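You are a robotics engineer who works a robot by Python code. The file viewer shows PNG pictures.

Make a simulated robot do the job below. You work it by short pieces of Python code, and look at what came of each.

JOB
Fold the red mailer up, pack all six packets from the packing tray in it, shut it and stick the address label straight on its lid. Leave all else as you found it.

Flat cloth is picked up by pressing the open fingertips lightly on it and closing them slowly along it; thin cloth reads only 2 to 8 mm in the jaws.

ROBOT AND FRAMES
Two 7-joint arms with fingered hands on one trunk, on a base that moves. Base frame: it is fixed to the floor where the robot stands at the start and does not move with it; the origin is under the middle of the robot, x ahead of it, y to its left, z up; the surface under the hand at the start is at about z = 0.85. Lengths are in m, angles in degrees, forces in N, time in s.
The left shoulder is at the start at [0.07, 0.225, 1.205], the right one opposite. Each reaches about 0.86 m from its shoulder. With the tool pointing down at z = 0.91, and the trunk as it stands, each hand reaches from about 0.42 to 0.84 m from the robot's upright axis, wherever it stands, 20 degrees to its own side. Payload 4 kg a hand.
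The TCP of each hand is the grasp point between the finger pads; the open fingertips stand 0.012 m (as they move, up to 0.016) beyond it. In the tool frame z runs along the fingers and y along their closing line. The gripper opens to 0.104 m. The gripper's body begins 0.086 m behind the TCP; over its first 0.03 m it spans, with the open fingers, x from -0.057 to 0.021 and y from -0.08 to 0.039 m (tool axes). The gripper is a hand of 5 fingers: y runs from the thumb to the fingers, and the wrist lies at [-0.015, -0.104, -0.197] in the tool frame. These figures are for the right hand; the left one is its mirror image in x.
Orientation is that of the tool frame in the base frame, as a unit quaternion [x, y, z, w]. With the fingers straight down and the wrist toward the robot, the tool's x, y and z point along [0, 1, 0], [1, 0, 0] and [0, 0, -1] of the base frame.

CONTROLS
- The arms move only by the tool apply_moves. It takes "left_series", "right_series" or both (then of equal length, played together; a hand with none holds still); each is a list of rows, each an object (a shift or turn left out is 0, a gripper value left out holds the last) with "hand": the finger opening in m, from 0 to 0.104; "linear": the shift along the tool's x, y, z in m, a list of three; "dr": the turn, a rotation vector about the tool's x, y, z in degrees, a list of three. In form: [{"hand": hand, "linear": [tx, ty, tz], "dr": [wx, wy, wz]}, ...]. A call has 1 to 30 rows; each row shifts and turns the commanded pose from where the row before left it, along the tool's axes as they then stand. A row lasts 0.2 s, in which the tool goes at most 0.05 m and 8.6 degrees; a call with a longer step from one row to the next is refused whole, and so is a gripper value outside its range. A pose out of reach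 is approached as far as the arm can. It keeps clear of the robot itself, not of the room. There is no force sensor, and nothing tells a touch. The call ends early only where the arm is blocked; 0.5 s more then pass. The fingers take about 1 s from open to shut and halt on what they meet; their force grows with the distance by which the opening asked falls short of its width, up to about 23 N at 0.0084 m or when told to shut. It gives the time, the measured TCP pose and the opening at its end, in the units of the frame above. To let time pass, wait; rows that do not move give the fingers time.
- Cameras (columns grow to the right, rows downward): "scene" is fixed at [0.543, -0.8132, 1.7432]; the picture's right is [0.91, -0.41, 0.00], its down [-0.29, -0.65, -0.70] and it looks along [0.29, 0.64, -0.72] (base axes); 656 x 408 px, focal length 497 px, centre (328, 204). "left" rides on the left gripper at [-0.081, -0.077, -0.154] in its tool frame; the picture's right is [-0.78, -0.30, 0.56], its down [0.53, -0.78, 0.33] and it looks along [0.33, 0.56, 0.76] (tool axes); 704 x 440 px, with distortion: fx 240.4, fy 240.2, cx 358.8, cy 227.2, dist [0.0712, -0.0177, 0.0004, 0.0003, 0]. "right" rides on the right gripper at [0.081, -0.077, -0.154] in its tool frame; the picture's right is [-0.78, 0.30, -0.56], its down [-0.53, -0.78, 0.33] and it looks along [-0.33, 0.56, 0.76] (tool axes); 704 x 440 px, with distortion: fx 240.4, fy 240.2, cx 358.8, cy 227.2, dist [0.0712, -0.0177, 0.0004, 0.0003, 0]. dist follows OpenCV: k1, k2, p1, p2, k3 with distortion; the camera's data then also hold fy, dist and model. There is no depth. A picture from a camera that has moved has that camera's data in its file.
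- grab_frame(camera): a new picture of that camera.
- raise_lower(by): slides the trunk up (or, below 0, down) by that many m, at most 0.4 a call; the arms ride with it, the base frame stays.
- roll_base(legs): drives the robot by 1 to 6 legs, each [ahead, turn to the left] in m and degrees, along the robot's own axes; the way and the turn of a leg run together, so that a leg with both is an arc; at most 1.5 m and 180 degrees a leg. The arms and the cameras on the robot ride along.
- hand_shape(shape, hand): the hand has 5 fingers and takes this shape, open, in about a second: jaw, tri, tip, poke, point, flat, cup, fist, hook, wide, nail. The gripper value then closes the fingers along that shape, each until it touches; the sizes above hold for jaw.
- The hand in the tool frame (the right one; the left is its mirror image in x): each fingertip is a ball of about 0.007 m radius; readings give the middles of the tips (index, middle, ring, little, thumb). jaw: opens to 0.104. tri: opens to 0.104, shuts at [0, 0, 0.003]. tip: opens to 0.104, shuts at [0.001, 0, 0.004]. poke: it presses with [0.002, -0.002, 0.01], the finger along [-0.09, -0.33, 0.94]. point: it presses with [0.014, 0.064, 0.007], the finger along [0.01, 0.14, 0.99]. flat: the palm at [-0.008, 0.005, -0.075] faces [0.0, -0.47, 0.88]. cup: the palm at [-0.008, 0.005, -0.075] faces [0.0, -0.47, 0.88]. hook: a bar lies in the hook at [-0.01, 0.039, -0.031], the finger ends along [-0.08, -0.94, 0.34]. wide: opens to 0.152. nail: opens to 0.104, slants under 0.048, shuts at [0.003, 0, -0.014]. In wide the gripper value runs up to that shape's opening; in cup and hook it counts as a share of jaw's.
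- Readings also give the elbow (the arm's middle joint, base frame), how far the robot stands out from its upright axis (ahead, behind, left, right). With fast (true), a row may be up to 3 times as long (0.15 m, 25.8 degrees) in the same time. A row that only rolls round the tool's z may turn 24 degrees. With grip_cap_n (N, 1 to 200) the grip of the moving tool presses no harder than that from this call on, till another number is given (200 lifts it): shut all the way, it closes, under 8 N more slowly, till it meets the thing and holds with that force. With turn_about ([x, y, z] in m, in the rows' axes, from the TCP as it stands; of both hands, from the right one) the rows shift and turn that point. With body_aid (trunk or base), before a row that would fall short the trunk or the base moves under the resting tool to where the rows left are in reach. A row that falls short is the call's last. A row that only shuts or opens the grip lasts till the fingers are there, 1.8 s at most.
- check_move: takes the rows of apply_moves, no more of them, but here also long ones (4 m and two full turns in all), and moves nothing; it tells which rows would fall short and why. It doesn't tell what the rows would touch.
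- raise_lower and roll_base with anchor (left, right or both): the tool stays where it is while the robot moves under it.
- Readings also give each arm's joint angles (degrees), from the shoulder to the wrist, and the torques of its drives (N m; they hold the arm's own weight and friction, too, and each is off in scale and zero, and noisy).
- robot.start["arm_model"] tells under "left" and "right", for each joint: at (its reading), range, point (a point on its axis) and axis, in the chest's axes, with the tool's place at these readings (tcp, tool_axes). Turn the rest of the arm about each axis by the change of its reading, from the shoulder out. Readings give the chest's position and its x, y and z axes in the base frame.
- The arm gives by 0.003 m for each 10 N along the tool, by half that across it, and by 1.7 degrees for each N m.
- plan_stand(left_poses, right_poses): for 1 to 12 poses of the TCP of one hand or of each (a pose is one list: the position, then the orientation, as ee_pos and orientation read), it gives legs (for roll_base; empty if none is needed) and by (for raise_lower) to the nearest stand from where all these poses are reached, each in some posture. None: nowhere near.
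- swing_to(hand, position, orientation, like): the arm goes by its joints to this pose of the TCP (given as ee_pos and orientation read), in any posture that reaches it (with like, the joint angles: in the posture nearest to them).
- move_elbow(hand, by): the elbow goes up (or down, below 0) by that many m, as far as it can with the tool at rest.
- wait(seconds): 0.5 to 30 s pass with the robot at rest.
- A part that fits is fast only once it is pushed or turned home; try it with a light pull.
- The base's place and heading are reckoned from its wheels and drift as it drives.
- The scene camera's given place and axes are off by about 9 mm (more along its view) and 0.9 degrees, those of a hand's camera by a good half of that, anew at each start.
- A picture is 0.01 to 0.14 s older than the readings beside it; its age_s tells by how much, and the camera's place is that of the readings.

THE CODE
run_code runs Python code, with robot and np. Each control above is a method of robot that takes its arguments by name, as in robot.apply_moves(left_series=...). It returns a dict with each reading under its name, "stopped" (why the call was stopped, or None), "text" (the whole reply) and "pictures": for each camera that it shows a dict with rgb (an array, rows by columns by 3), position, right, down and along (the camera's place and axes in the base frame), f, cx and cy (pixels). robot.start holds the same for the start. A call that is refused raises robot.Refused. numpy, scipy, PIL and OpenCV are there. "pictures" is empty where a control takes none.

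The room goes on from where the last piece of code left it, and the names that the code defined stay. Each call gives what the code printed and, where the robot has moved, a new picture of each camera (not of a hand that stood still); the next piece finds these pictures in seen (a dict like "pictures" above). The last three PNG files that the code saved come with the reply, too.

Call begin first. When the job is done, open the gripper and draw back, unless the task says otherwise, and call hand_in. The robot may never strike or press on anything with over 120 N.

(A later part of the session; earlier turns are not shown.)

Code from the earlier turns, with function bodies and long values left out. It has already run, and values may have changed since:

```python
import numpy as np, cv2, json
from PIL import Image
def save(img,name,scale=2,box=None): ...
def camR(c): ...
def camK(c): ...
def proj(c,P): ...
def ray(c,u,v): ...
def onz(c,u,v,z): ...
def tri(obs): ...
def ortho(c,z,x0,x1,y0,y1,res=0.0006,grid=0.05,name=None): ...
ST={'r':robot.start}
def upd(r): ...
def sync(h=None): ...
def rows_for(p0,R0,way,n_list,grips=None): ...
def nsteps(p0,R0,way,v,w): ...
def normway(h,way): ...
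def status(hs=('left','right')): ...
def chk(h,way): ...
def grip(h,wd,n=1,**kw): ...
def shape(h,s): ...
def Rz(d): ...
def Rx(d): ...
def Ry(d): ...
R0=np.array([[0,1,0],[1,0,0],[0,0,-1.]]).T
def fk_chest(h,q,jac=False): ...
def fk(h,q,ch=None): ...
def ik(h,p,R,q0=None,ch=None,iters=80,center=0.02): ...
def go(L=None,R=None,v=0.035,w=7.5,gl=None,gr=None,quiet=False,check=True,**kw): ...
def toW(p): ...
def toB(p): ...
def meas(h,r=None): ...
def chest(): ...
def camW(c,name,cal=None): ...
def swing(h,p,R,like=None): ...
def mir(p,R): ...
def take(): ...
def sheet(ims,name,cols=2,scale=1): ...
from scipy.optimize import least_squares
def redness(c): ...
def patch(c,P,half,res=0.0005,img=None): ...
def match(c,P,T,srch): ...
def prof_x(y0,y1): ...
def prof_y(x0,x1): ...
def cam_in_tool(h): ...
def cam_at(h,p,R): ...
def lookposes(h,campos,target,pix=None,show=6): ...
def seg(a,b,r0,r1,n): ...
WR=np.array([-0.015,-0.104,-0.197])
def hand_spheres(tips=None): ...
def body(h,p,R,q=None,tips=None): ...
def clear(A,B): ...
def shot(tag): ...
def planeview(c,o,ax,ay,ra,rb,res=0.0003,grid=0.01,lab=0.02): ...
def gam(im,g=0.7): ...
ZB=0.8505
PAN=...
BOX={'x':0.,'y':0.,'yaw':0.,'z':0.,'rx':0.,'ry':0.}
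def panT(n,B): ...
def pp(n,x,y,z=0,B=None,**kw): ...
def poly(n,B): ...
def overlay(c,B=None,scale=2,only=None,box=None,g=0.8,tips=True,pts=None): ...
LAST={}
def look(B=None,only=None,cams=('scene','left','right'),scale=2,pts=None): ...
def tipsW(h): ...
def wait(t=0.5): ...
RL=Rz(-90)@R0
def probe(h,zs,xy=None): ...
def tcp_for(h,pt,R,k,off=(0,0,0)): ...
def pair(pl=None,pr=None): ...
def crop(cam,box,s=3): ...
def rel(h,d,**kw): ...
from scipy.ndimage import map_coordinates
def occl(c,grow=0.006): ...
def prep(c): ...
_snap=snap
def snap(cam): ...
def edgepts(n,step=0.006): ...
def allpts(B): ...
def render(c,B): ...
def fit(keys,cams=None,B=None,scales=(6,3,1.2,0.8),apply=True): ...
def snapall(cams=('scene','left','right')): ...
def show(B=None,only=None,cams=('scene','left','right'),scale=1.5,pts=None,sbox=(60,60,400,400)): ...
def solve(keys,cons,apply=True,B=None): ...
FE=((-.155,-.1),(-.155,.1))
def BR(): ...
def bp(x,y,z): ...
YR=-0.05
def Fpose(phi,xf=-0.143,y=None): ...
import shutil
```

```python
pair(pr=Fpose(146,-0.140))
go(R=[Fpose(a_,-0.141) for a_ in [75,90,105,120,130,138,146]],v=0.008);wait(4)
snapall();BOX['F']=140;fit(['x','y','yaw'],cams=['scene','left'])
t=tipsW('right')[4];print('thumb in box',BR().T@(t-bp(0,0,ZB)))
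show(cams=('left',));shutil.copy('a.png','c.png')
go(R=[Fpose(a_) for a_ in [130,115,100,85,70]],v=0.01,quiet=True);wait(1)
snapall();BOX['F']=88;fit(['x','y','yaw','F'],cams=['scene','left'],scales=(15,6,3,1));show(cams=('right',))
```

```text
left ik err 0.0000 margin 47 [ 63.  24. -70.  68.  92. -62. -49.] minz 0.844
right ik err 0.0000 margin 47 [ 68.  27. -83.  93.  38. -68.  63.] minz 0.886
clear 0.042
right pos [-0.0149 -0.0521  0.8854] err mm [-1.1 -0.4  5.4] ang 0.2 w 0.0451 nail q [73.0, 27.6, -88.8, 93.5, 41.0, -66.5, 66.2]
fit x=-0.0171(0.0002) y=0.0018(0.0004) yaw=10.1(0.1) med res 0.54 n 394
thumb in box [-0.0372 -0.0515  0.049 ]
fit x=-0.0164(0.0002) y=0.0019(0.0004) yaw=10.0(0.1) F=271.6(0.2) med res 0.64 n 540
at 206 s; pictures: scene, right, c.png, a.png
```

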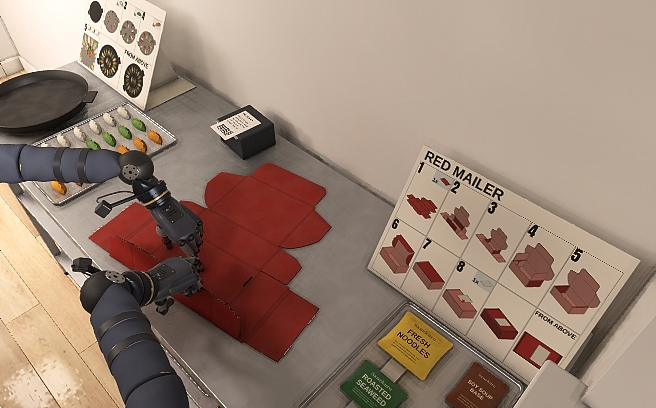

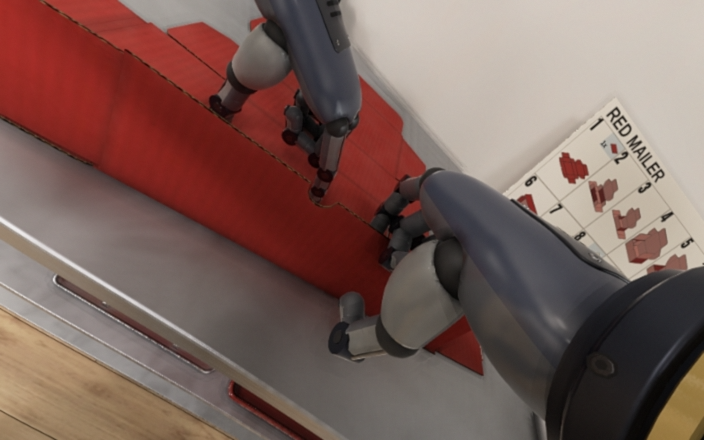

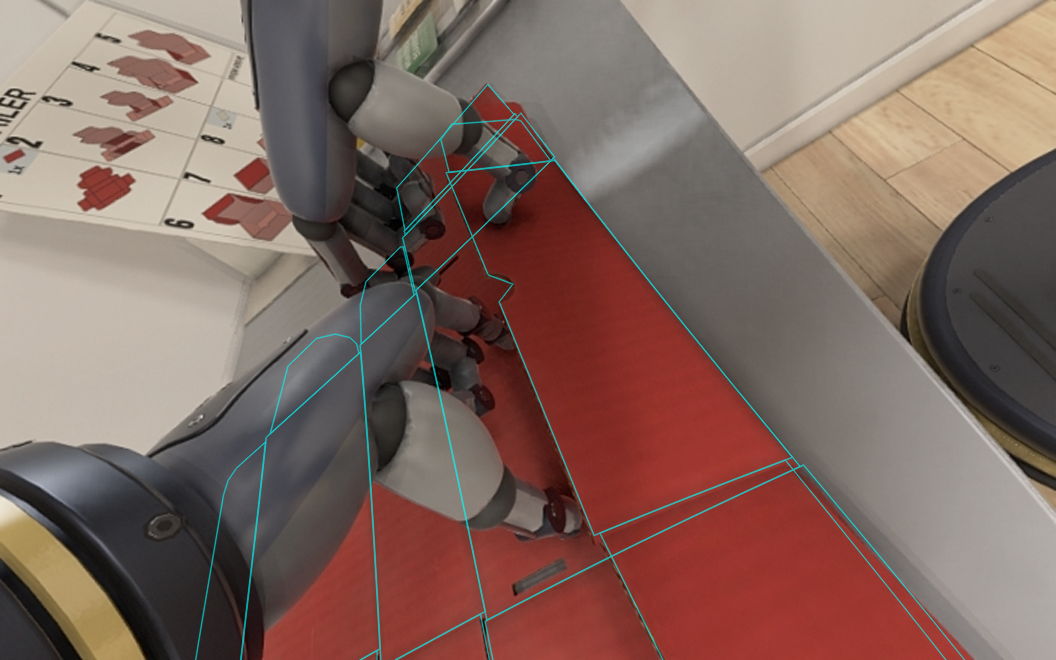

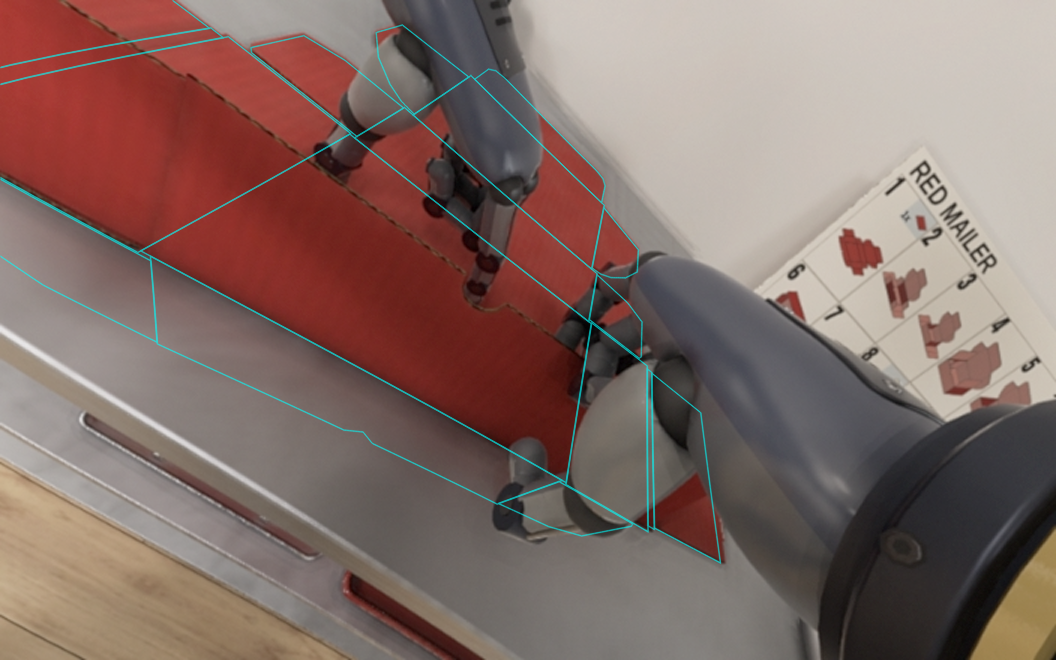

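```python
BOX['F']=100
solve(['F'],[('right','F',FE,(130,51)),('right','F',FE,(200,102)),('right','F',FE,(290,168)),('right','F',FE,(360,214))])
Image.fromarray(overlay(LAST['left'],scale=1.5)).save('a.png')
print(BR().T@(tipsW('right')[0]-bp(0,0,ZB)))
rel('right',[-0.01,0,0.04],quiet=True);wait(10);snapall();show(cams=('left','right'))
```

```text
solve {'F': 108.7053} [-0.4 -0.5 -0.9  3. ]
[-0.0488 -0.0487  0.071 ]
at 217 s; pictures: scene, right, a.png, b.png
```

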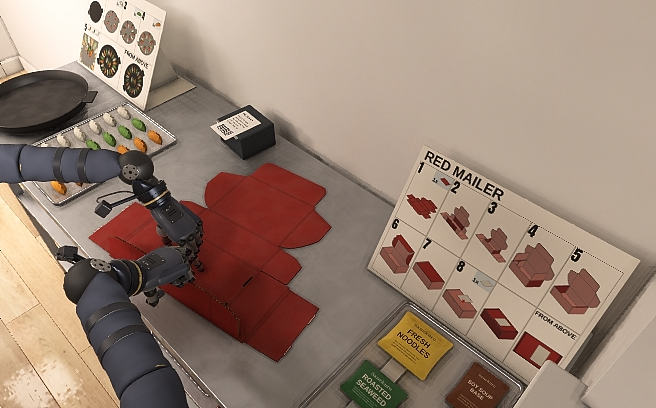

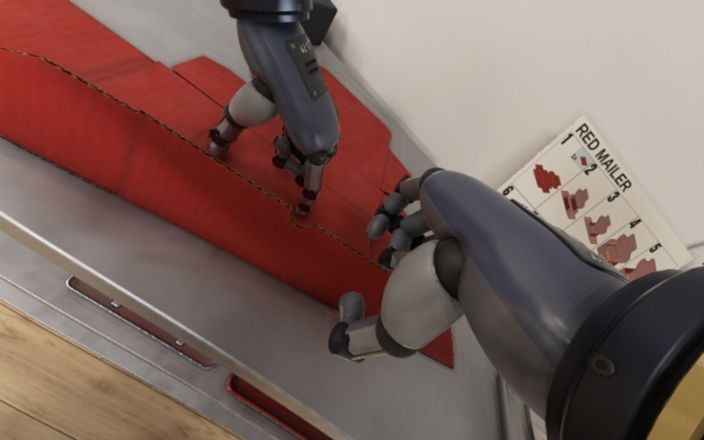

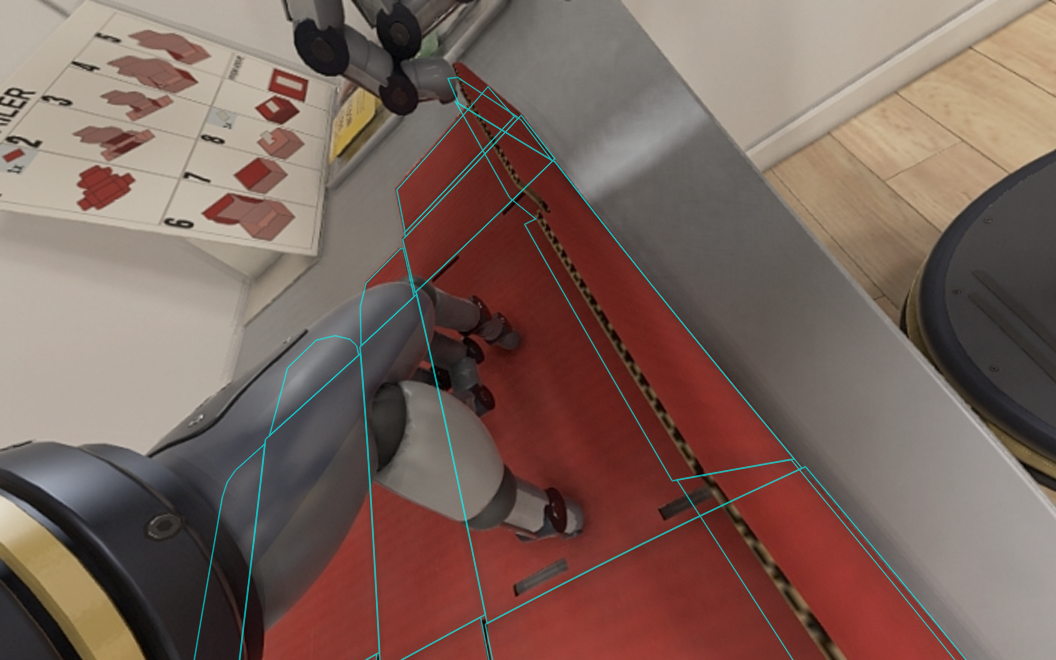

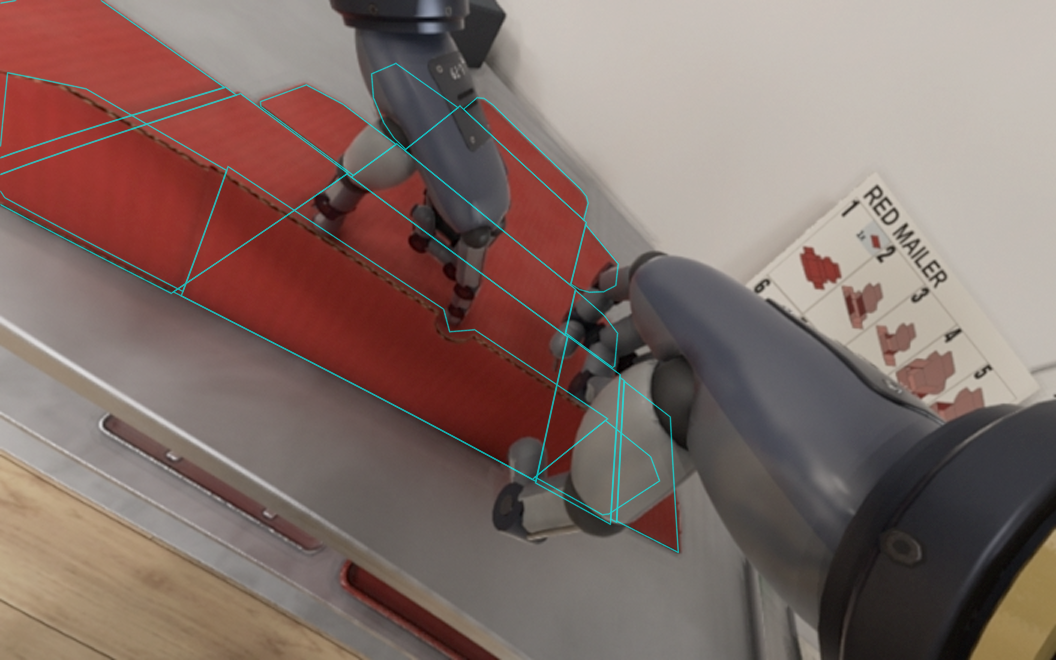

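```python
def edgefit(key,n,line,cam,rng,step=0.5,B=None,width=0.0012):
    # find the angle at which a model edge lies on the yellow/brown corrugated cut edge
    c=LAST[cam] if isinstance(cam,str) else cam;f=c['rgb'].astype(np.float32);yl=((f[...,1]-f[...,2])/(f.mean(-1)+25))
    yl=cv2.GaussianBlur(yl,(0,0),0.8);sc=[];angs=np.arange(rng[0],rng[1],step);b=dict(B or BOX)
    L=np.c_[np.linspace(line[0],line[1],120),np.zeros(120)]
    for a_ in angs:
        b[key]=a_;R,t=panT(n,b);uv=proj(c,L@R.T+t);ok=np.isfinite(uv).all(1);uv=np.nan_to_num(uv)
        ok&=(uv[:,0]>1)&(uv[:,0]<f.shape[1]-2)&(uv[:,1]>1)&(uv[:,1]<f.shape[0]-2)
        v=map_coordinates(yl,[uv[:,1],uv[:,0]],order=1)[ok];sc.append(np.sum(np.clip(v,0,0.4))/max(40,len(v)))
    k=int(np.argmax(sc));return angs[k],round(float(sc[k]),3),round(float(np.median(sc)),3)
FE=((-.155,-.115),(-.155,.115))
print([edgefit('F','F',FE,c_,(60,130)) for c_ in ['left','right']])
def Fin(phi):
    R=BR()@R0
    return tcp_for('right',pp('F',-0.146,-0.055,0.0085,F=phi),R,0),R
p,R=Fin(118);pair(pr=(p,R))
go(R=[(p+[0,0,0.035],R),(p,R)],v=0.015,quiet=True)
for hold in [0.5,5,20]:
    go(R=[Fin(a_) for a_ in [110,100,90,80]],v=0.008,quiet=True);wait(hold)
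    snap('left');a1=edgefit('F','F',FE,'left',(60,130))
    go(R=[Fin(a_) for a_ in [90,100,112]],v=0.008,quiet=True);wait(1)
    snap('left');a2=edgefit('F','F',FE,'left',(60,130));print(hold,a1,a2)
    if a2[0]<95: break
wait(10);snap('left');print('later',edgefit('F','F',FE,'left',(60,130)))
```

```text
[(np.float64(104.0), 0.191, 0.067), (np.float64(104.0), 0.13, 0.058)]
left ik err 0.0000 margin 47 [ 63.  24. -70.  68.  91. -62. -49.] minz 0.845
right ik err 0.0000 margin 35 [ 68.  35. -84. 109.  37. -73.  68.] minz 0.901
clear 0.048
0.5 (np.float64(81.5), 0.169, 0.055) (np.float64(109.0), 0.142, 0.052)
5 (np.float64(80.5), 0.171, 0.055) (np.float64(108.0), 0.141, 0.053)
20 (np.float64(82.0), 0.176, 0.055) (np.float64(109.5), 0.148, 0.053)
later (np.float64(109.5), 0.144, 0.052)
at 267 s; pictures: scene, right
```

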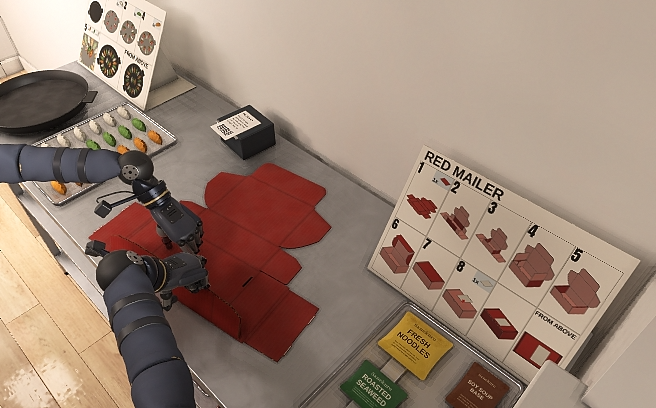

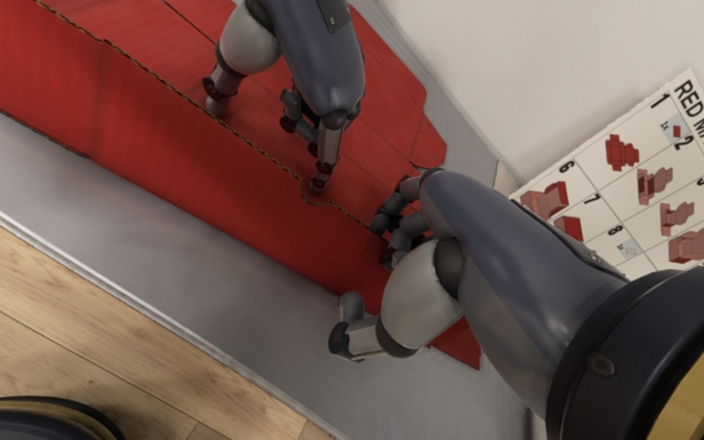

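```python
Image.fromarray(overlay(LAST['left'],scale=2,only=[])).save('a.png')
rel('right',[0.004,0,0.04],quiet=True);wait(1)
snapall();print([edgefit('F','F',FE,c_,(60,130)) for c_ in ['left','right']])
fit(['x','y','yaw'],cams=['scene'])
```

```text
[(np.float64(102.0), 0.19, 0.065), (np.float64(102.0), 0.16, 0.058)]
fit x=-0.0181(0.0004) y=0.0019(0.0005) yaw=10.0(0.1) med res 0.42 n 266
at 269 s; pictures: scene, right, a.png
```

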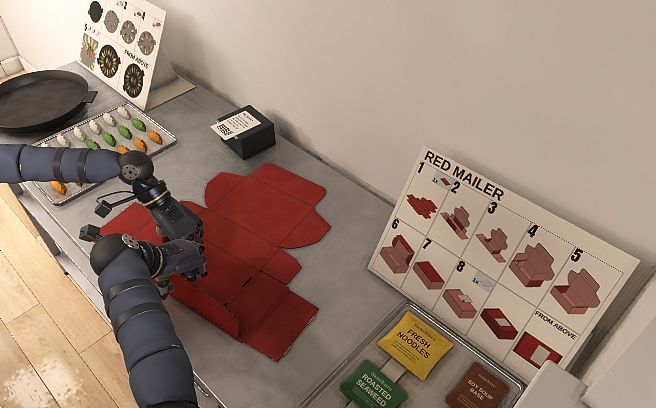

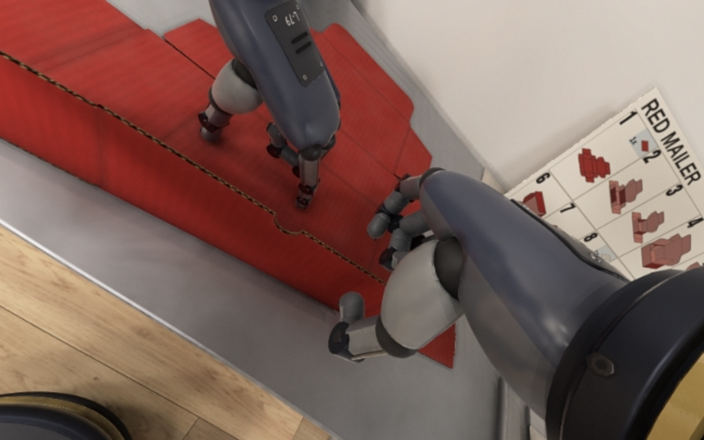

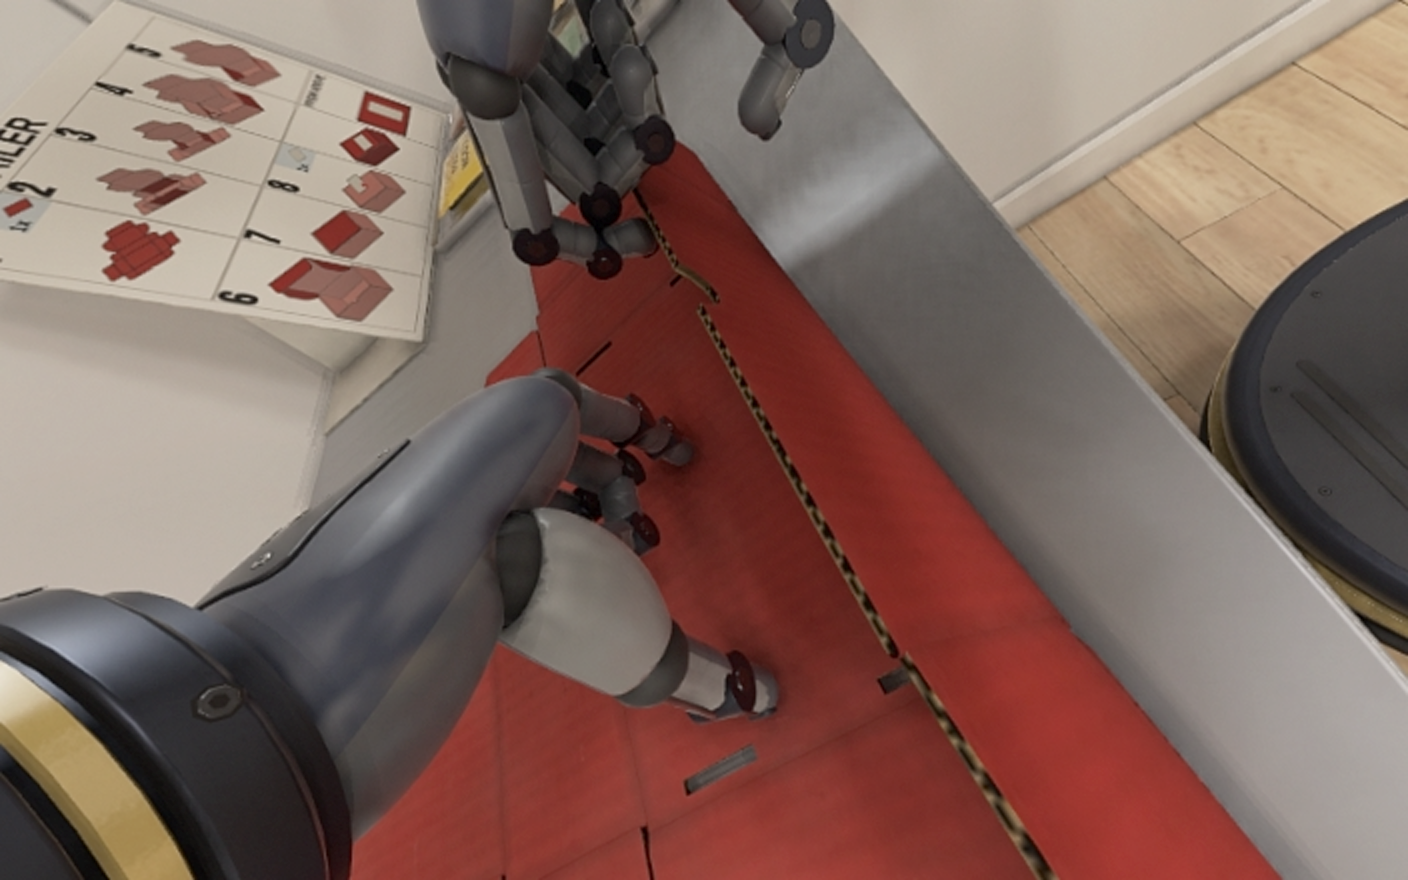

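```python
BOX['F']=102
MCP=np.array([[0.010,0.028,-0.079],[-0.009,0.030,-0.079],[-0.027,0.026,-0.082],[-0.043,0.018,-0.087]])
LL=[(0.048,0.037),(0.049,0.039),(0.047,0.038),(0.040,0.034)]
TIPS={'point':[[0.0137,0.0658,-0.0011],[-0.0093,-0.0077,-0.055],[-0.0262,-0.0092,-0.0579],[-0.0386,-0.0094,-0.0612],[0.019,0.033,-0.0258]],
'poke':[[0.0011,0.007,0.005],[-0.009,-0.004,-0.0419],[-0.0248,-0.0074,-0.0488],[-0.0381,-0.0076,-0.056],[0.0109,0.0,-0.0379]],
'flat':[[0.0116,0.0962,-0.0239],[-0.011,0.1035,-0.018],[-0.0314,0.0965,-0.0222],[-0.0543,0.0761,-0.0356],[0.0395,0.0569,-0.0474]],
'hook':[[0.0081,0.0333,-0.0162],[-0.01,0.0381,-0.0094],[-0.0275,0.0347,-0.0126],[-0.0475,0.0248,-0.0289],[0.0499,0.0496,-0.0434]]}
def model_tips(shp,w=0.0):
    if shp in TIPS: return np.array(TIPS[shp])
    y=w/2+0.007;cur=[[-0.009,-0.004,-0.047],[-0.025,-0.007,-0.055],[-0.036,-0.009,-0.061]]
    if shp=='tip': return np.array([[0.001,y,0.004]]+cur+[[0,-y,0.002]])
    if shp=='nail': return np.array([[0.001,y,-0.014]]+cur+[[0.001,-y,-0.0145]])
    dz=-max(0,w-0.1)*0.33
    return np.array([[0.006,y,0.0035+dz],[-0.011,y,0.0035+dz],[-0.028,y,dz],[-0.043,y,-0.012-0.06*w+dz],[0,-y,0.002+dz]])
def hand_spheres(tips=None,shp='jaw'):
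    tips=np.array(tips);s=[np.r_[WR,0.047]]+seg([-0.015,-0.088,-0.175],[-0.015,-0.066,-0.146],0.040,0.040,3)
    for x in [0.006,-0.015,-0.036]: s+=seg([x,-0.045,-0.125],[x-0.001,0.022-0.1*abs(x+0.005),-0.083],0.02,0.0135,6)
    s+=seg([0.03,-0.09,-0.175],[0.075,-0.088,-0.168],0.008,0.008,4)+[np.r_[0.086,-0.085,-0.165,0.023]]
    for i in range(4):
        b=MCP[i];t=tips[i];d=np.linalg.norm(t-b);u=(t-b)/d;l1,l2=LL[i]
        bent=d<0.074*(l1/0.048)
        if bent: l2=l2*0.93
        a_=np.clip((l1**2-l2**2+d*d)/(2*d),-l1,l1);hh=np.sqrt(max(l1**2-a_**2,0));n=np.array([0,u[2],-u[1]]);n/=np.linalg.norm(n)
        pip=b+u*min(a_,d*0.9 if not bent else a_)+n*hh
        v=t-pip;v/=np.linalg.norm(v);n2=np.array([0,v[2],-v[1]])
        dip=t-v*0.012+n2*(0.007 if bent else 0.002)
        s+=seg(b,pip,0.010,0.0085,5)+seg(pip,dip,0.008,0.0075,4)[1:]+[np.r_[t,0.007]]
    t=tips[4]
    if shp=='poke': ip,mc=[0.012,-0.021,-0.022],[0.008,-0.042,-0.047]
    elif shp=='point': ip,mc=[0.021,0.014,-0.026],[0.016,-0.014,-0.054]
    elif shp in('flat','cup','hook'): ip,mc=t+[-0.003,-0.02,-0.007],t+[-0.012,-0.048,-0.022]
    elif shp=='fist': ip,mc=t+[0,-0.02,0],[0.016,-0.024,-0.05]
    elif shp=='nail' and t[2]<-0.008: ip=t+[0,-0.023,-0.006];mc=np.array([0,-0.038+0.35*(t[1]+0.007),-0.05])
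    else:
        k=(-t[1]-0.007)/0.052;ip=t+[0,-0.011+0.011*k,-0.018-0.003*min(k,1)];mc=np.array([0,-0.029-0.022*k,-0.046-0.005*k*k])
    s+=seg([0.003,-0.036,-0.1],mc,0.019,0.0135,5)+seg(mc,ip,0.011,0.0095,4)[1:]+seg(ip,t,0.009,0.0075,3)[1:]
    return np.array(s)
def body(h,p,R,q=None,tips=None,shp=None):
    m=np.array([1,1,1.]) if h=='right' else np.array([-1,1,1.])
    if tips is None: tips=np.array(ST['r'][h+'_fingertips'])*m;shp=ST['r'][h+'_shape']
    s=hand_spheres(np.array(tips),shp);P=(s[:,:3]*m)@R.T+p;out=np.c_[P,s[:,3]]
    if q is not None:
        c,C=chest();pt=fk_chest(h,q,True)[3];el=c+C@pt[3];wr=c+C@pt[5];sh=c+C@pt[1]
        out=np.r_[out,np.array(seg(el,wr,0.06,0.045,8)),np.array(seg(sh,el,0.06,0.06,5))]
    return out
def pandist(S_,n,B=None):
    R,t=panT(n,B or BOX);Q=(S_[:,:3]-t)@R;P=np.array(PAN[n][2]);A=P;C=np.roll(P,-1,0);E=C-A
    tt=np.clip(((Q[:,None,:2]-A)*E).sum(-1)/(E*E).sum(-1),0,1);d2=np.linalg.norm(Q[:,None,:2]-(A+tt[...,None]*E),axis=-1).min(1)
    x,y=Q[:,0:1],Q[:,1:2];cr=((A[:,1]>y)!=(C[:,1]>y))&(x<E[:,0]*(y-A[:,1])/(E[:,1]+1e-12)+A[:,0]);ins=cr.sum(1)%2==1
    return np.hypot(np.where(ins,0,d2),Q[:,2])-S_[:,3]-0.0013
def near(S_,B=None,thr=0.012):
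    o=[]
    for n in PAN:
        d=pandist(S_,n,B);k=int(d.argmin())
        if d[k]<thr: o.append('%s %.0f#%d'%(n,d[k]*1000,k))
    z=(S_[:,2]-S_[:,3]-0.849);z=np.where(S_[:,0]+S_[:,3]>-0.161,z,1)
    if z.min()<thr: o.append('table %.0f#%d'%(z.min()*1000,z.argmin()))
    return o
def drawS(im,c,S_,scale,col=(0,255,0)):
    for s_ in S_:
        uv=proj(c,s_[:3]);zc=(s_[:3]-c['position'])@c['along']
        if np.isfinite(uv).all() and zc>0.03: cv2.circle(im,tuple(np.round((uv+0.5)*scale).astype(int)),int(scale*c['f']*s_[3]/zc),col,1,cv2.LINE_AA)
    return im
snapall()
Bl=body('left',*meas('left'),ST['r']['left_joint angles']);Br=body('right',*meas('right'),ST['r']['right_joint angles'])
print(len(Bl),near(Bl),near(Br))
im=overlay(LAST['scene'],scale=4,only=[]);drawS(im,LAST['scene'],Bl,4);drawS(im,LAST['scene'],Br,4,(255,255,0));Image.fromarray(im[500:1500,100:1100]).save('a.png')
im=overlay(LAST['right'],scale=2,only=[]);drawS(im,LAST['right'],Bl,2);drawS(im,LAST['right'],Br[20:100],2,(255,255,0));Image.fromarray(im[:,200:1100]).save('b.png')
```

```text
86 ['base -1#35', 'table 3#35'] []
at 269 s; pictures: a.png, b.png
```

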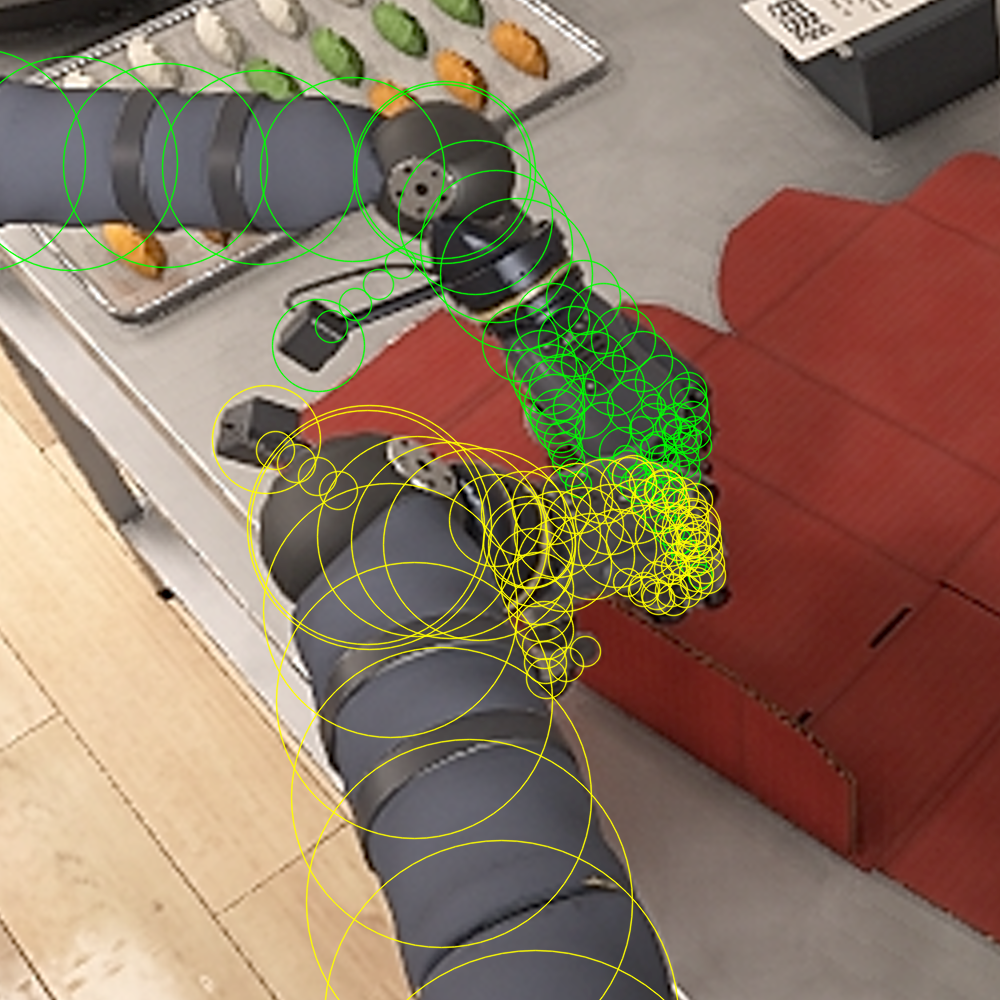

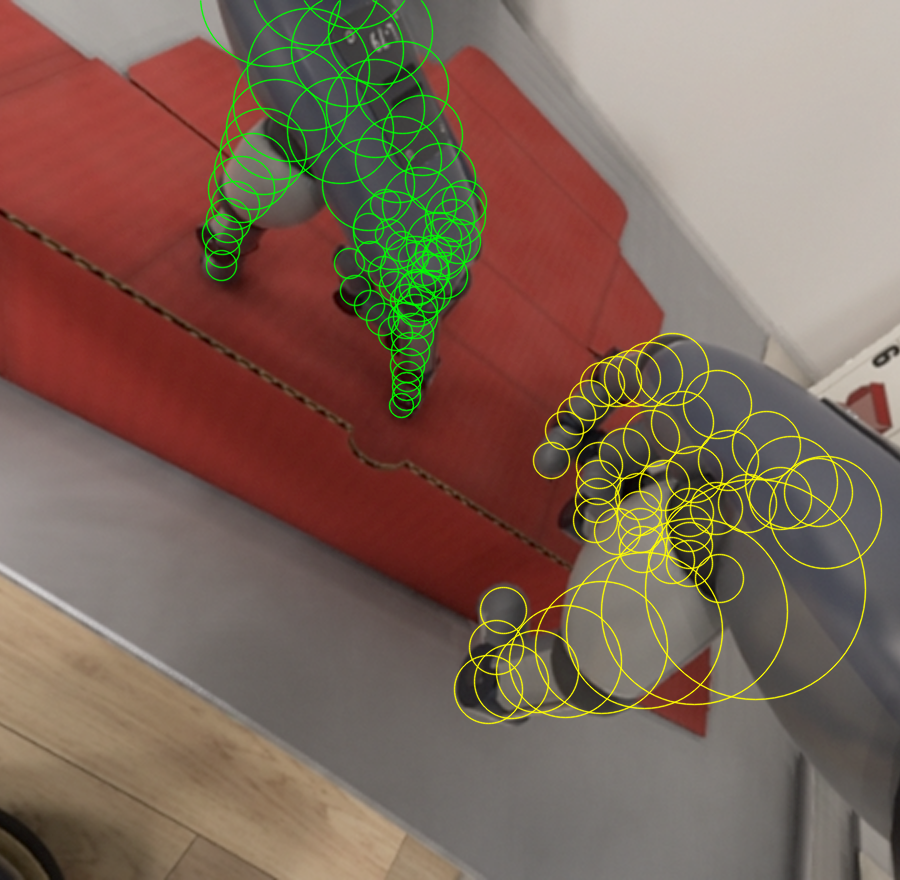

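```python
rel('right',[0,-0.01,0.03],quiet=True);shape('right','jaw');grip('right',0.04)
def Fjaw(phi,xf=-0.14,y=-0.06,k=0,off=0.0085):
    R=BR()@Ry((phi-90)*0.5)@R0
    return tcp_for('right',pp('F',xf,y,off,F=phi),R,k),R
p,R=Fjaw(102,off=0.018);B=pair(pr=(p,R));print(near(B['right']))
go(R=[(p+[0,0,0.03],R),(p,R)],v=0.015,quiet=True)
def pull(a,hold):
    go(R=[Fjaw(a_) for a_ in [100,90,80,70,a]],v=0.008,quiet=True);wait(hold)
    snap('left');a1=edgefit('F','F',FE,'left',(40,130))
    go(R=[Fjaw(a_) for a_ in [80,90]]+[Fjaw(95,off=0.02)],v=0.008,quiet=True);wait(1)
    snap('left');a2=edgefit('F','F',FE,'left',(60,130));print(a,hold,a1,a2);return a2[0]
BOX['F']=pull(64,2)
```

```text
right jaw [[0.0062, 0.0579, 0.0026], [-0.0103, 0.0535, 0.0043], [-0.0277, 0.0546, 0.0007], [-0.044, 0.0472, -0.0137], [0.001, -0.0591, 0.0025]] 0.0941 None
left ik err 0.0000 margin 47 [ 63.  24. -70.  68.  91. -62. -49.] minz 0.845
right ik err 0.0000 margin 37 [ 74.  35. -85. 107.  49. -75.  64.] minz 0.902
clear 0.065
['F 9#44']
64 2 (np.float64(65.0), 0.184, 0.071) (np.float64(78.5), 0.199, 0.058)
at 281 s; pictures: scene, right
```

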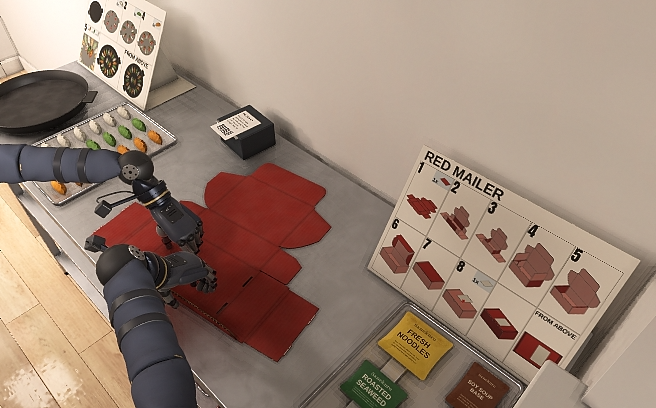

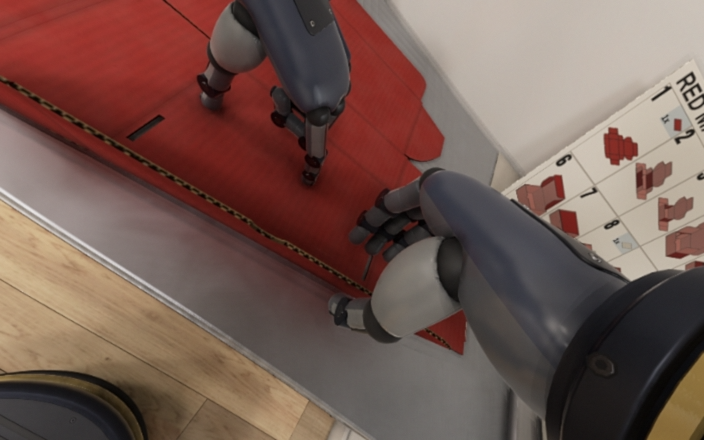

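```python
def Fth(phi,off=-0.009): 
    R=BR()@Ry((phi-90)*0.4-5)@R0
    return tcp_for('right',pp('F',-0.142,-0.06,off,F=phi),R,4),R
def push(a,hold):
    go(R=[Fth(a_) for a_ in list(range(75,a,10))+[a]],v=0.008,quiet=True);wait(hold)
    snap('left');a1=edgefit('F','F',FE,'left',(40,150))
    go(R=[Fth(a_) for a_ in list(range(a-10,75,-10))+[74]],v=0.008,quiet=True);wait(1)
    snap('left');a2=edgefit('F','F',FE,'left',(60,130));print(a,hold,a1,a2);return a2[0]
print(near(body('right',*Fth(120)),dict(BOX,F=120)))
for a_,hd in [(105,0.5),(105,10),(115,0.5),(115,10),(123,3)]:
    BOX['F']=push(a_,hd)
    if BOX['F']>88: break
snapall();fit(['x','y','yaw'],cams=['scene'])
```

```text
['F 0#72']
105 0.5 (np.float64(103.5), 0.198, 0.066) (np.float64(90.0), 0.211, 0.056)
fit x=-0.0183(0.0003) y=0.0021(0.0004) yaw=10.0(0.1) med res 0.45 n 288
at 287 s; pictures: scene, right
```

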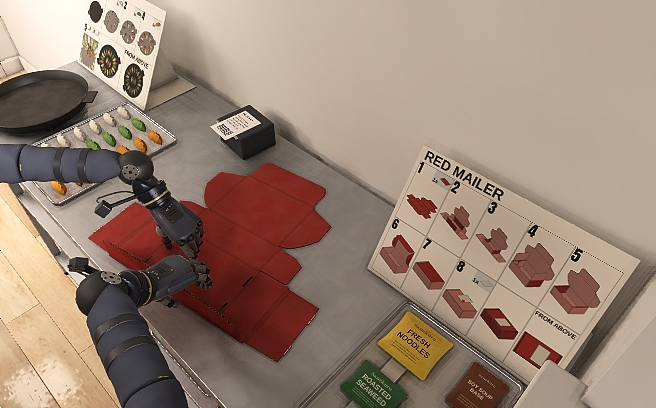

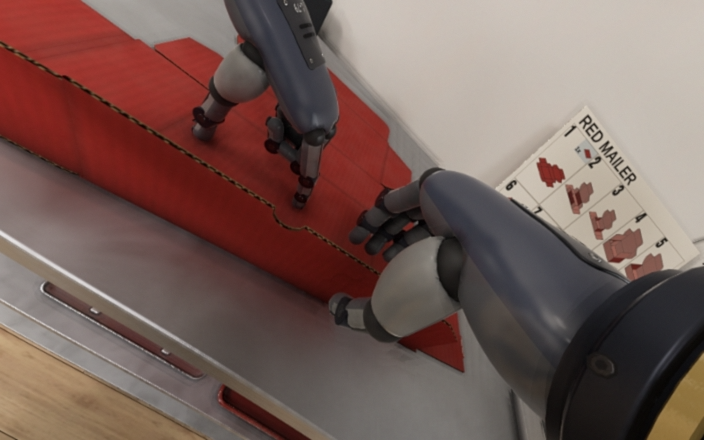

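```python
BOX['F']=90
rel('right',[0,0,0.05],quiet=True);rel('left',[0.01,0,0.12],quiet=True);go(L=([-0.02,0.3,1.03],Rz(-50)@R0))
PG=np.array([-0.0768,0.008,0.049])
def Fgrip(): return bp(PG[0],PG[1],ZB+PG[2]),BR()@R0
p,R=Fgrip()
go(R=[(p+[0,0,0.07],R),(p,R)],v=0.02)
grip('right',0.0,grip_cap_n=200);wait();print(ST['r']['right_gripper_width'],ST['r']['right_fingertips'])
snapall();fit(['x','y','yaw'],cams=['scene','left'])
BOX.update(x=-0.06,y=0,yaw=0);p,R=Fgrip();go(R=(p+[0,0,0.004],R),v=0.008,w=2);wait()
snapall();fit(['x','y','yaw'],cams=['scene','left'],scales=(15,6,3,1));show(cams=('scene','left'))
```

```text
left pos [-0.0166  0.3015  1.0285] err mm [ 3.4  1.5 -1.5] ang 0.2 w 0.09 tip q [81.4, 60.6, -74.4, 87.3, 100.6, -64.0, -25.7]
right pos [-0.0964 -0.0025  0.9011] err mm [-1.2  0.9  1.6] ang 0.2 w 0.0401 jaw q [73.2, 25.4, -90.6, 108.7, 37.1, -77.8, 77.6]
0.0 [[0.0071, 0.0037, 0.0038], [-0.0118, 0.0022, 0.0036], [-0.0274, 0.0021, 0.0012], [-0.043, 0.0026, -0.013], [0.0006, -0.01, 0.002]]
fit x=-0.0198(0.0003) y=-0.0009(0.0003) yaw=7.7(0.1) med res 0.61 n 565
right pos [-0.1374  0.0091  0.9053] err mm [-0.6  1.1  1.8] ang 0.1 w 0.0 jaw q [71.7, 21.1, -90.7, 114.3, 34.7, -91.7, 91.5]
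fit x=-0.0617(0.0003) y=-0.0042(0.0003) yaw=-4.2(0.1) med res 0.86 n 616
at 298 s; pictures: scene, right, left, a.png, b.png
```

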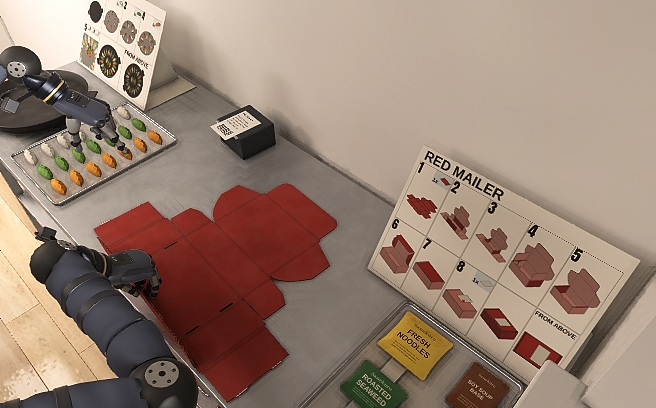

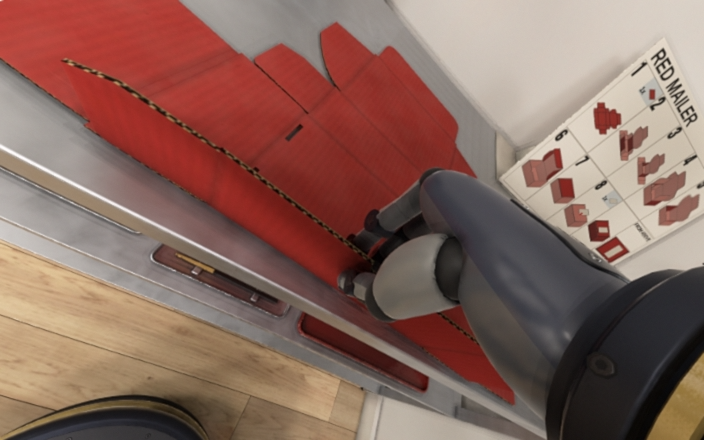

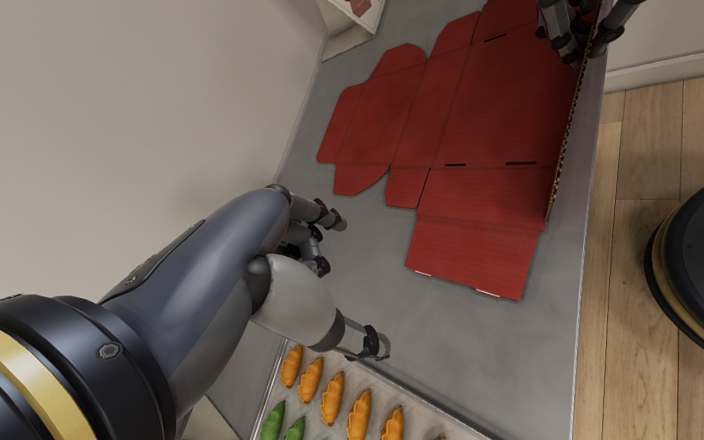

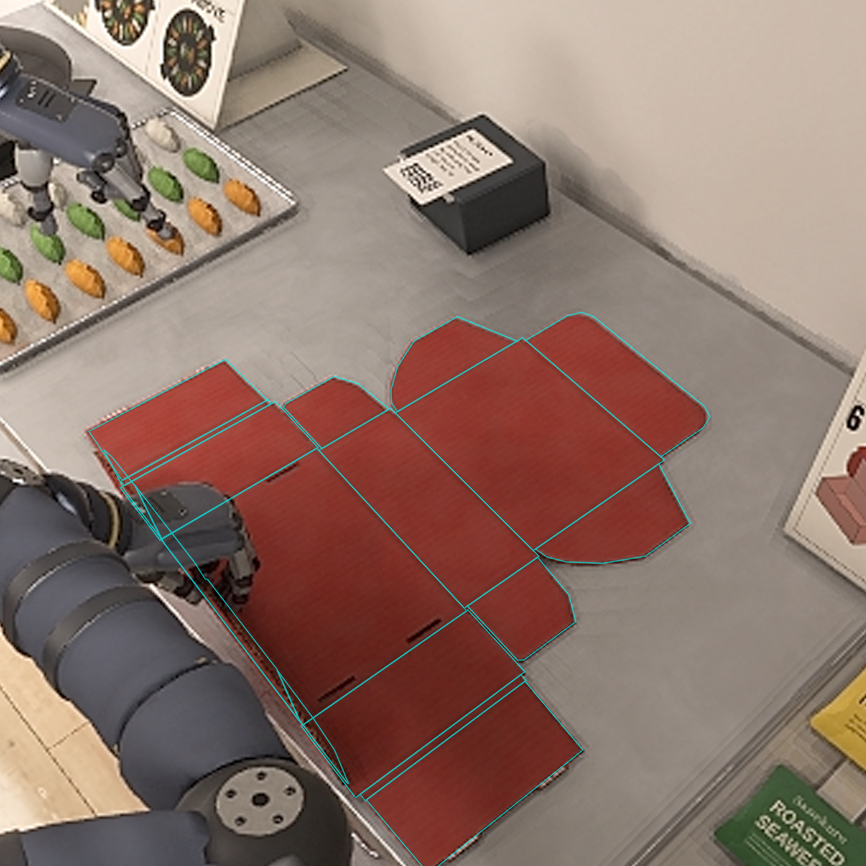

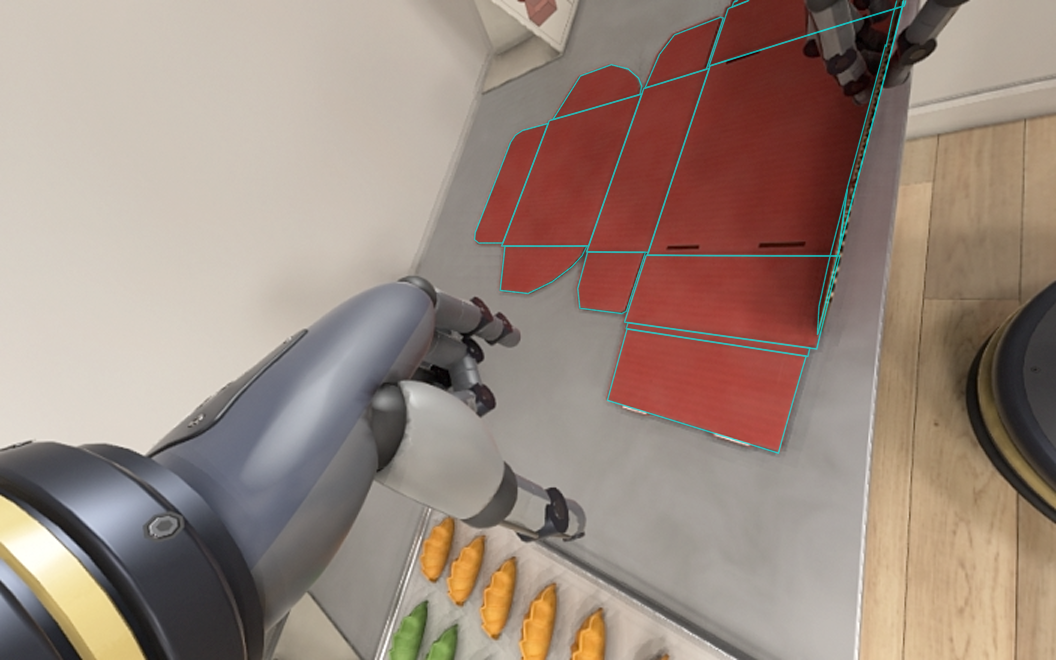

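```python
def tcp_m(h,pt,R,tips,k,off=(0,0,0)):
    m=np.array([1,1,1.]) if h=='right' else np.array([-1,1,1.])
    return np.asarray(pt,float)-R@((np.array(tips)[k]+np.array(off))*m)
def ori(h,yaw,pitch,roll=0):
    # yaw>0 turns inward for either hand; pitch<0 flattens; roll>0 raises the thumb/camera side
    R=Rz(yaw)@Rx(roll)@Ry(pitch)@R0
    return R if h=='right' else mir([0,0,0],R)[1]
Bt=dict(BOX,x=-0.06,y=0,yaw=0,B=35)
tp=model_tips('point');ch=chest();ch2=(ch[0]-[0,0,0.1],ch[1])
for yaw in [80,90,100]:
  for pitch in [-25,-35,-45]:
    for roll in [0,25]:
        R=ori('left',yaw,pitch,roll);p=tcp_m('left',pp('B',0.143,0.085,-0.0085,B=Bt),R,tp,0)
        q,e,ea,mg=ik('left',p,R,q0=[55,20,-60,30,110,-70,-70],ch=ch2,iters=50);S_=body('left',p,R,None,tp,'point')
        print(yaw,pitch,roll,'ik %.3f mg %.0f'%(e,mg),np.round(q),near(S_,Bt,0.015),'cam',S_[26,:3])
```

```text
80 -25 0 ik 0.000 mg 36 [ 64.  20. -36.  38. 101. -79. -80.] ['B -8#34', 'lid -3#33', 'eBL -9#70', 'dL -9#56'] cam [-0.0312  0.2753  0.9681]
80 -25 25 ik 0.024 mg 18 [ 71.  15. -41.  20. 107. -91. -68.] ['B -8#33', 'lid -8#33', 'eBL -7#70', 'dL -8#37'] cam [0.0107 0.2827 0.9907]
80 -35 0 ik 0.000 mg 29 [ 62.  17. -26.  31. 103. -81. -88.] ['B -7#34', 'lid -2#33', 'eBL -14#67', 'dL -1#46'] cam [-0.0332  0.2867  0.931 ]
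80 -35 25 ik 0.017 mg 18 [ 66.  15. -29.  20. 106. -89. -71.] ['B -9#32', 'lid -5#33', 'eBL -13#67', 'dL -5#31', 'table 5#61'] cam [-0.0067  0.2914  0.9571]
80 -45 0 ik 0.000 mg 10 [  65.   12.  -15.   12.  101.  -86. -102.] ['B -8#33', 'lid -0#33', 'eBL -6#32', 'dL 3#32', 'table 2#67'] cam [-0.0341  0.2916  0.8925]
80 -45 25 ik 0.011 mg 18 [ 61.  13. -16.  20. 103. -88. -75.] ['B -8#32', 'lid -1#33', 'eBL -10#66', 'dL -0#31', 'table -9#3'] cam [-0.0236  0.2934  0.9222]
90 -25 0 ik 0.020 mg 18 [ 72.  15. -40.  20. 104. -89. -93.] ['B -7#34', 'lid -5#33', 'eBL -10#69', 'dL -10#55'] cam [0.0034 0.2909 0.9681]
90 -25 25 ik 0.058 mg 1 [  78.    9.  -49.    3.  112. -101.  -80.] ['B -6#33', 'lid -8#32', 'eBL -10#69', 'dL -11#36'] cam [0.0461 0.2909 0.9907]
90 -35 0 ik 0.030 mg 18 [ 68.  15. -36.  20. 111. -90. -96.] ['B -9#33', 'lid -5#33', 'eBL -6#67', 'dL -9#21'] cam [0.0034 0.3025 0.931 ]
90 -35 25 ik 0.052 mg 1 [ 75.  10. -43.   3. 115. -99. -81.] ['B -6#32', 'lid -5#33', 'eBL -7#67', 'dL -9#31', 'table 5#61'] cam [0.0304 0.3025 0.9571]
90 -45 0 ik 0.042 mg 18 [ 64.  15. -32.  20. 117. -91. -99.] ['B -8#32', 'lid -2#33', 'eBL -9#31', 'dL -2#31', 'table 2#67'] cam [0.0034 0.3075 0.8925]
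90 -45 25 ik 0.048 mg 1 [ 71.  11. -36.   3. 118. -98. -83.] ['B -5#32', 'lid -2#33', 'eBL -5#31', 'dL -4#31', 'table -9#3'] cam [0.0141 0.3075 0.9222]
100 -25 0 ik 0.051 mg 2 [  80.    9.  -49.    4.  110.  -98. -105.] ['B -8#33', 'lid -8#33', 'eBL -6#72', 'dL -16#20'] cam [0.0403 0.3004 0.9681]
100 -25 25 ik 0.090 mg 1 [  80.    8.  -53.    3.  112. -108.  -83.] ['B -4#33', 'lid -7#32', 'eBL -5#72', 'dL -12#8'] cam [0.0823 0.293  0.9907]
100 -35 0 ik 0.064 mg 1 [  77.    9.  -44.    3.  114. -100. -107.] ['B -7#33', 'lid -7#33', 'eBL -3#32', 'dL -15#15'] cam [0.0423 0.3118 0.931 ]
100 -35 25 ik 0.087 mg 1 [  76.    9.  -47.    3.  116. -107.  -83.] ['B -3#33', 'lid -4#32', 'eBL -1#72', 'dL -11#28', 'table 5#61'] cam [0.0689 0.3071 0.9571]
100 -45 0 ik 0.076 mg 1 [  73.   10.  -39.    3.  119. -103. -108.] ['B -6#32', 'lid -3#33', 'eBL -5#31', 'dL -6#31', 'table 2#67'] cam [0.0432 0.3167 0.8925]
100 -45 25 ik 0.084 mg 1 [  73.   10.  -41.    3.  120. -106.  -84.] ['B -2#33', 'lid -2#33', 'eBL -0#32', 'dL -3#29', 'table -9#3'] cam [0.0537 0.3148 0.9222]
at 298 s; pictures: none, as the robot has not moved
```

```python
SCN={k:LAST['scene'][k] for k in ['position','right','down','along']}
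def snap(cam):
    c=_snap(cam)
    if cam=='scene': c.update(SCN)
    c['O']=occl(c);LAST[cam]=c;return c
def cmpfit(keys=['x','y','yaw']):
    for c_ in ['scene','left','right']:
        print(c_,end=' ');fit(keys,cams=[c_],apply=False,scales=(4,2,1))
cmpfit()
r=upd(robot.roll_base(legs=[[0.08,0]],anchor='right'));print(r['stopped'],r['robot x, y, heading']);wait();status();sync()
snapall();cmpfit();print(chest()[0])
```

```text
scene fit x=-0.0642(0.0003) y=-0.0053(0.0004) yaw=-4.1(0.1) med res 0.55 n 325
left fit x=-0.0595(0.0003) y=-0.0047(0.0003) yaw=-3.9(0.1) med res 0.63 n 292
right fit x=-0.0608(0.0002) y=-0.0047(0.0005) yaw=-3.9(0.1) med res 0.78 n 221
None [0.0829, -0.2759, 21.7]
left pos [0.0613 0.3009 1.0296] err mm [81.3  0.9 -0.4] ang 0.1 w 0.09 tip q [81.7, 60.5, -74.3, 87.4, 100.6, -64.3, -25.5]
right pos [-0.1392  0.0094  0.9041] err mm [-2.4  1.4  0.6] ang 0.3 w 0.0 jaw q [68.9, 19.2, -93.1, 127.0, 32.0, -103.2, 100.9]
scene fit x=-0.0665(0.0004) y=-0.0088(0.0005) yaw=-8.2(0.1) med res 0.50 n 251
left fit x=-0.0646(0.0004) y=-0.0069(0.0004) yaw=-8.0(0.1) med res 0.56 n 228
right fit x=-0.0646(0.0002) y=-0.0054(0.0005) yaw=-8.1(0.1) med res 0.72 n 229
[-0.533   0.0126  1.203 ]
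at 301 s; pictures: scene, left
```

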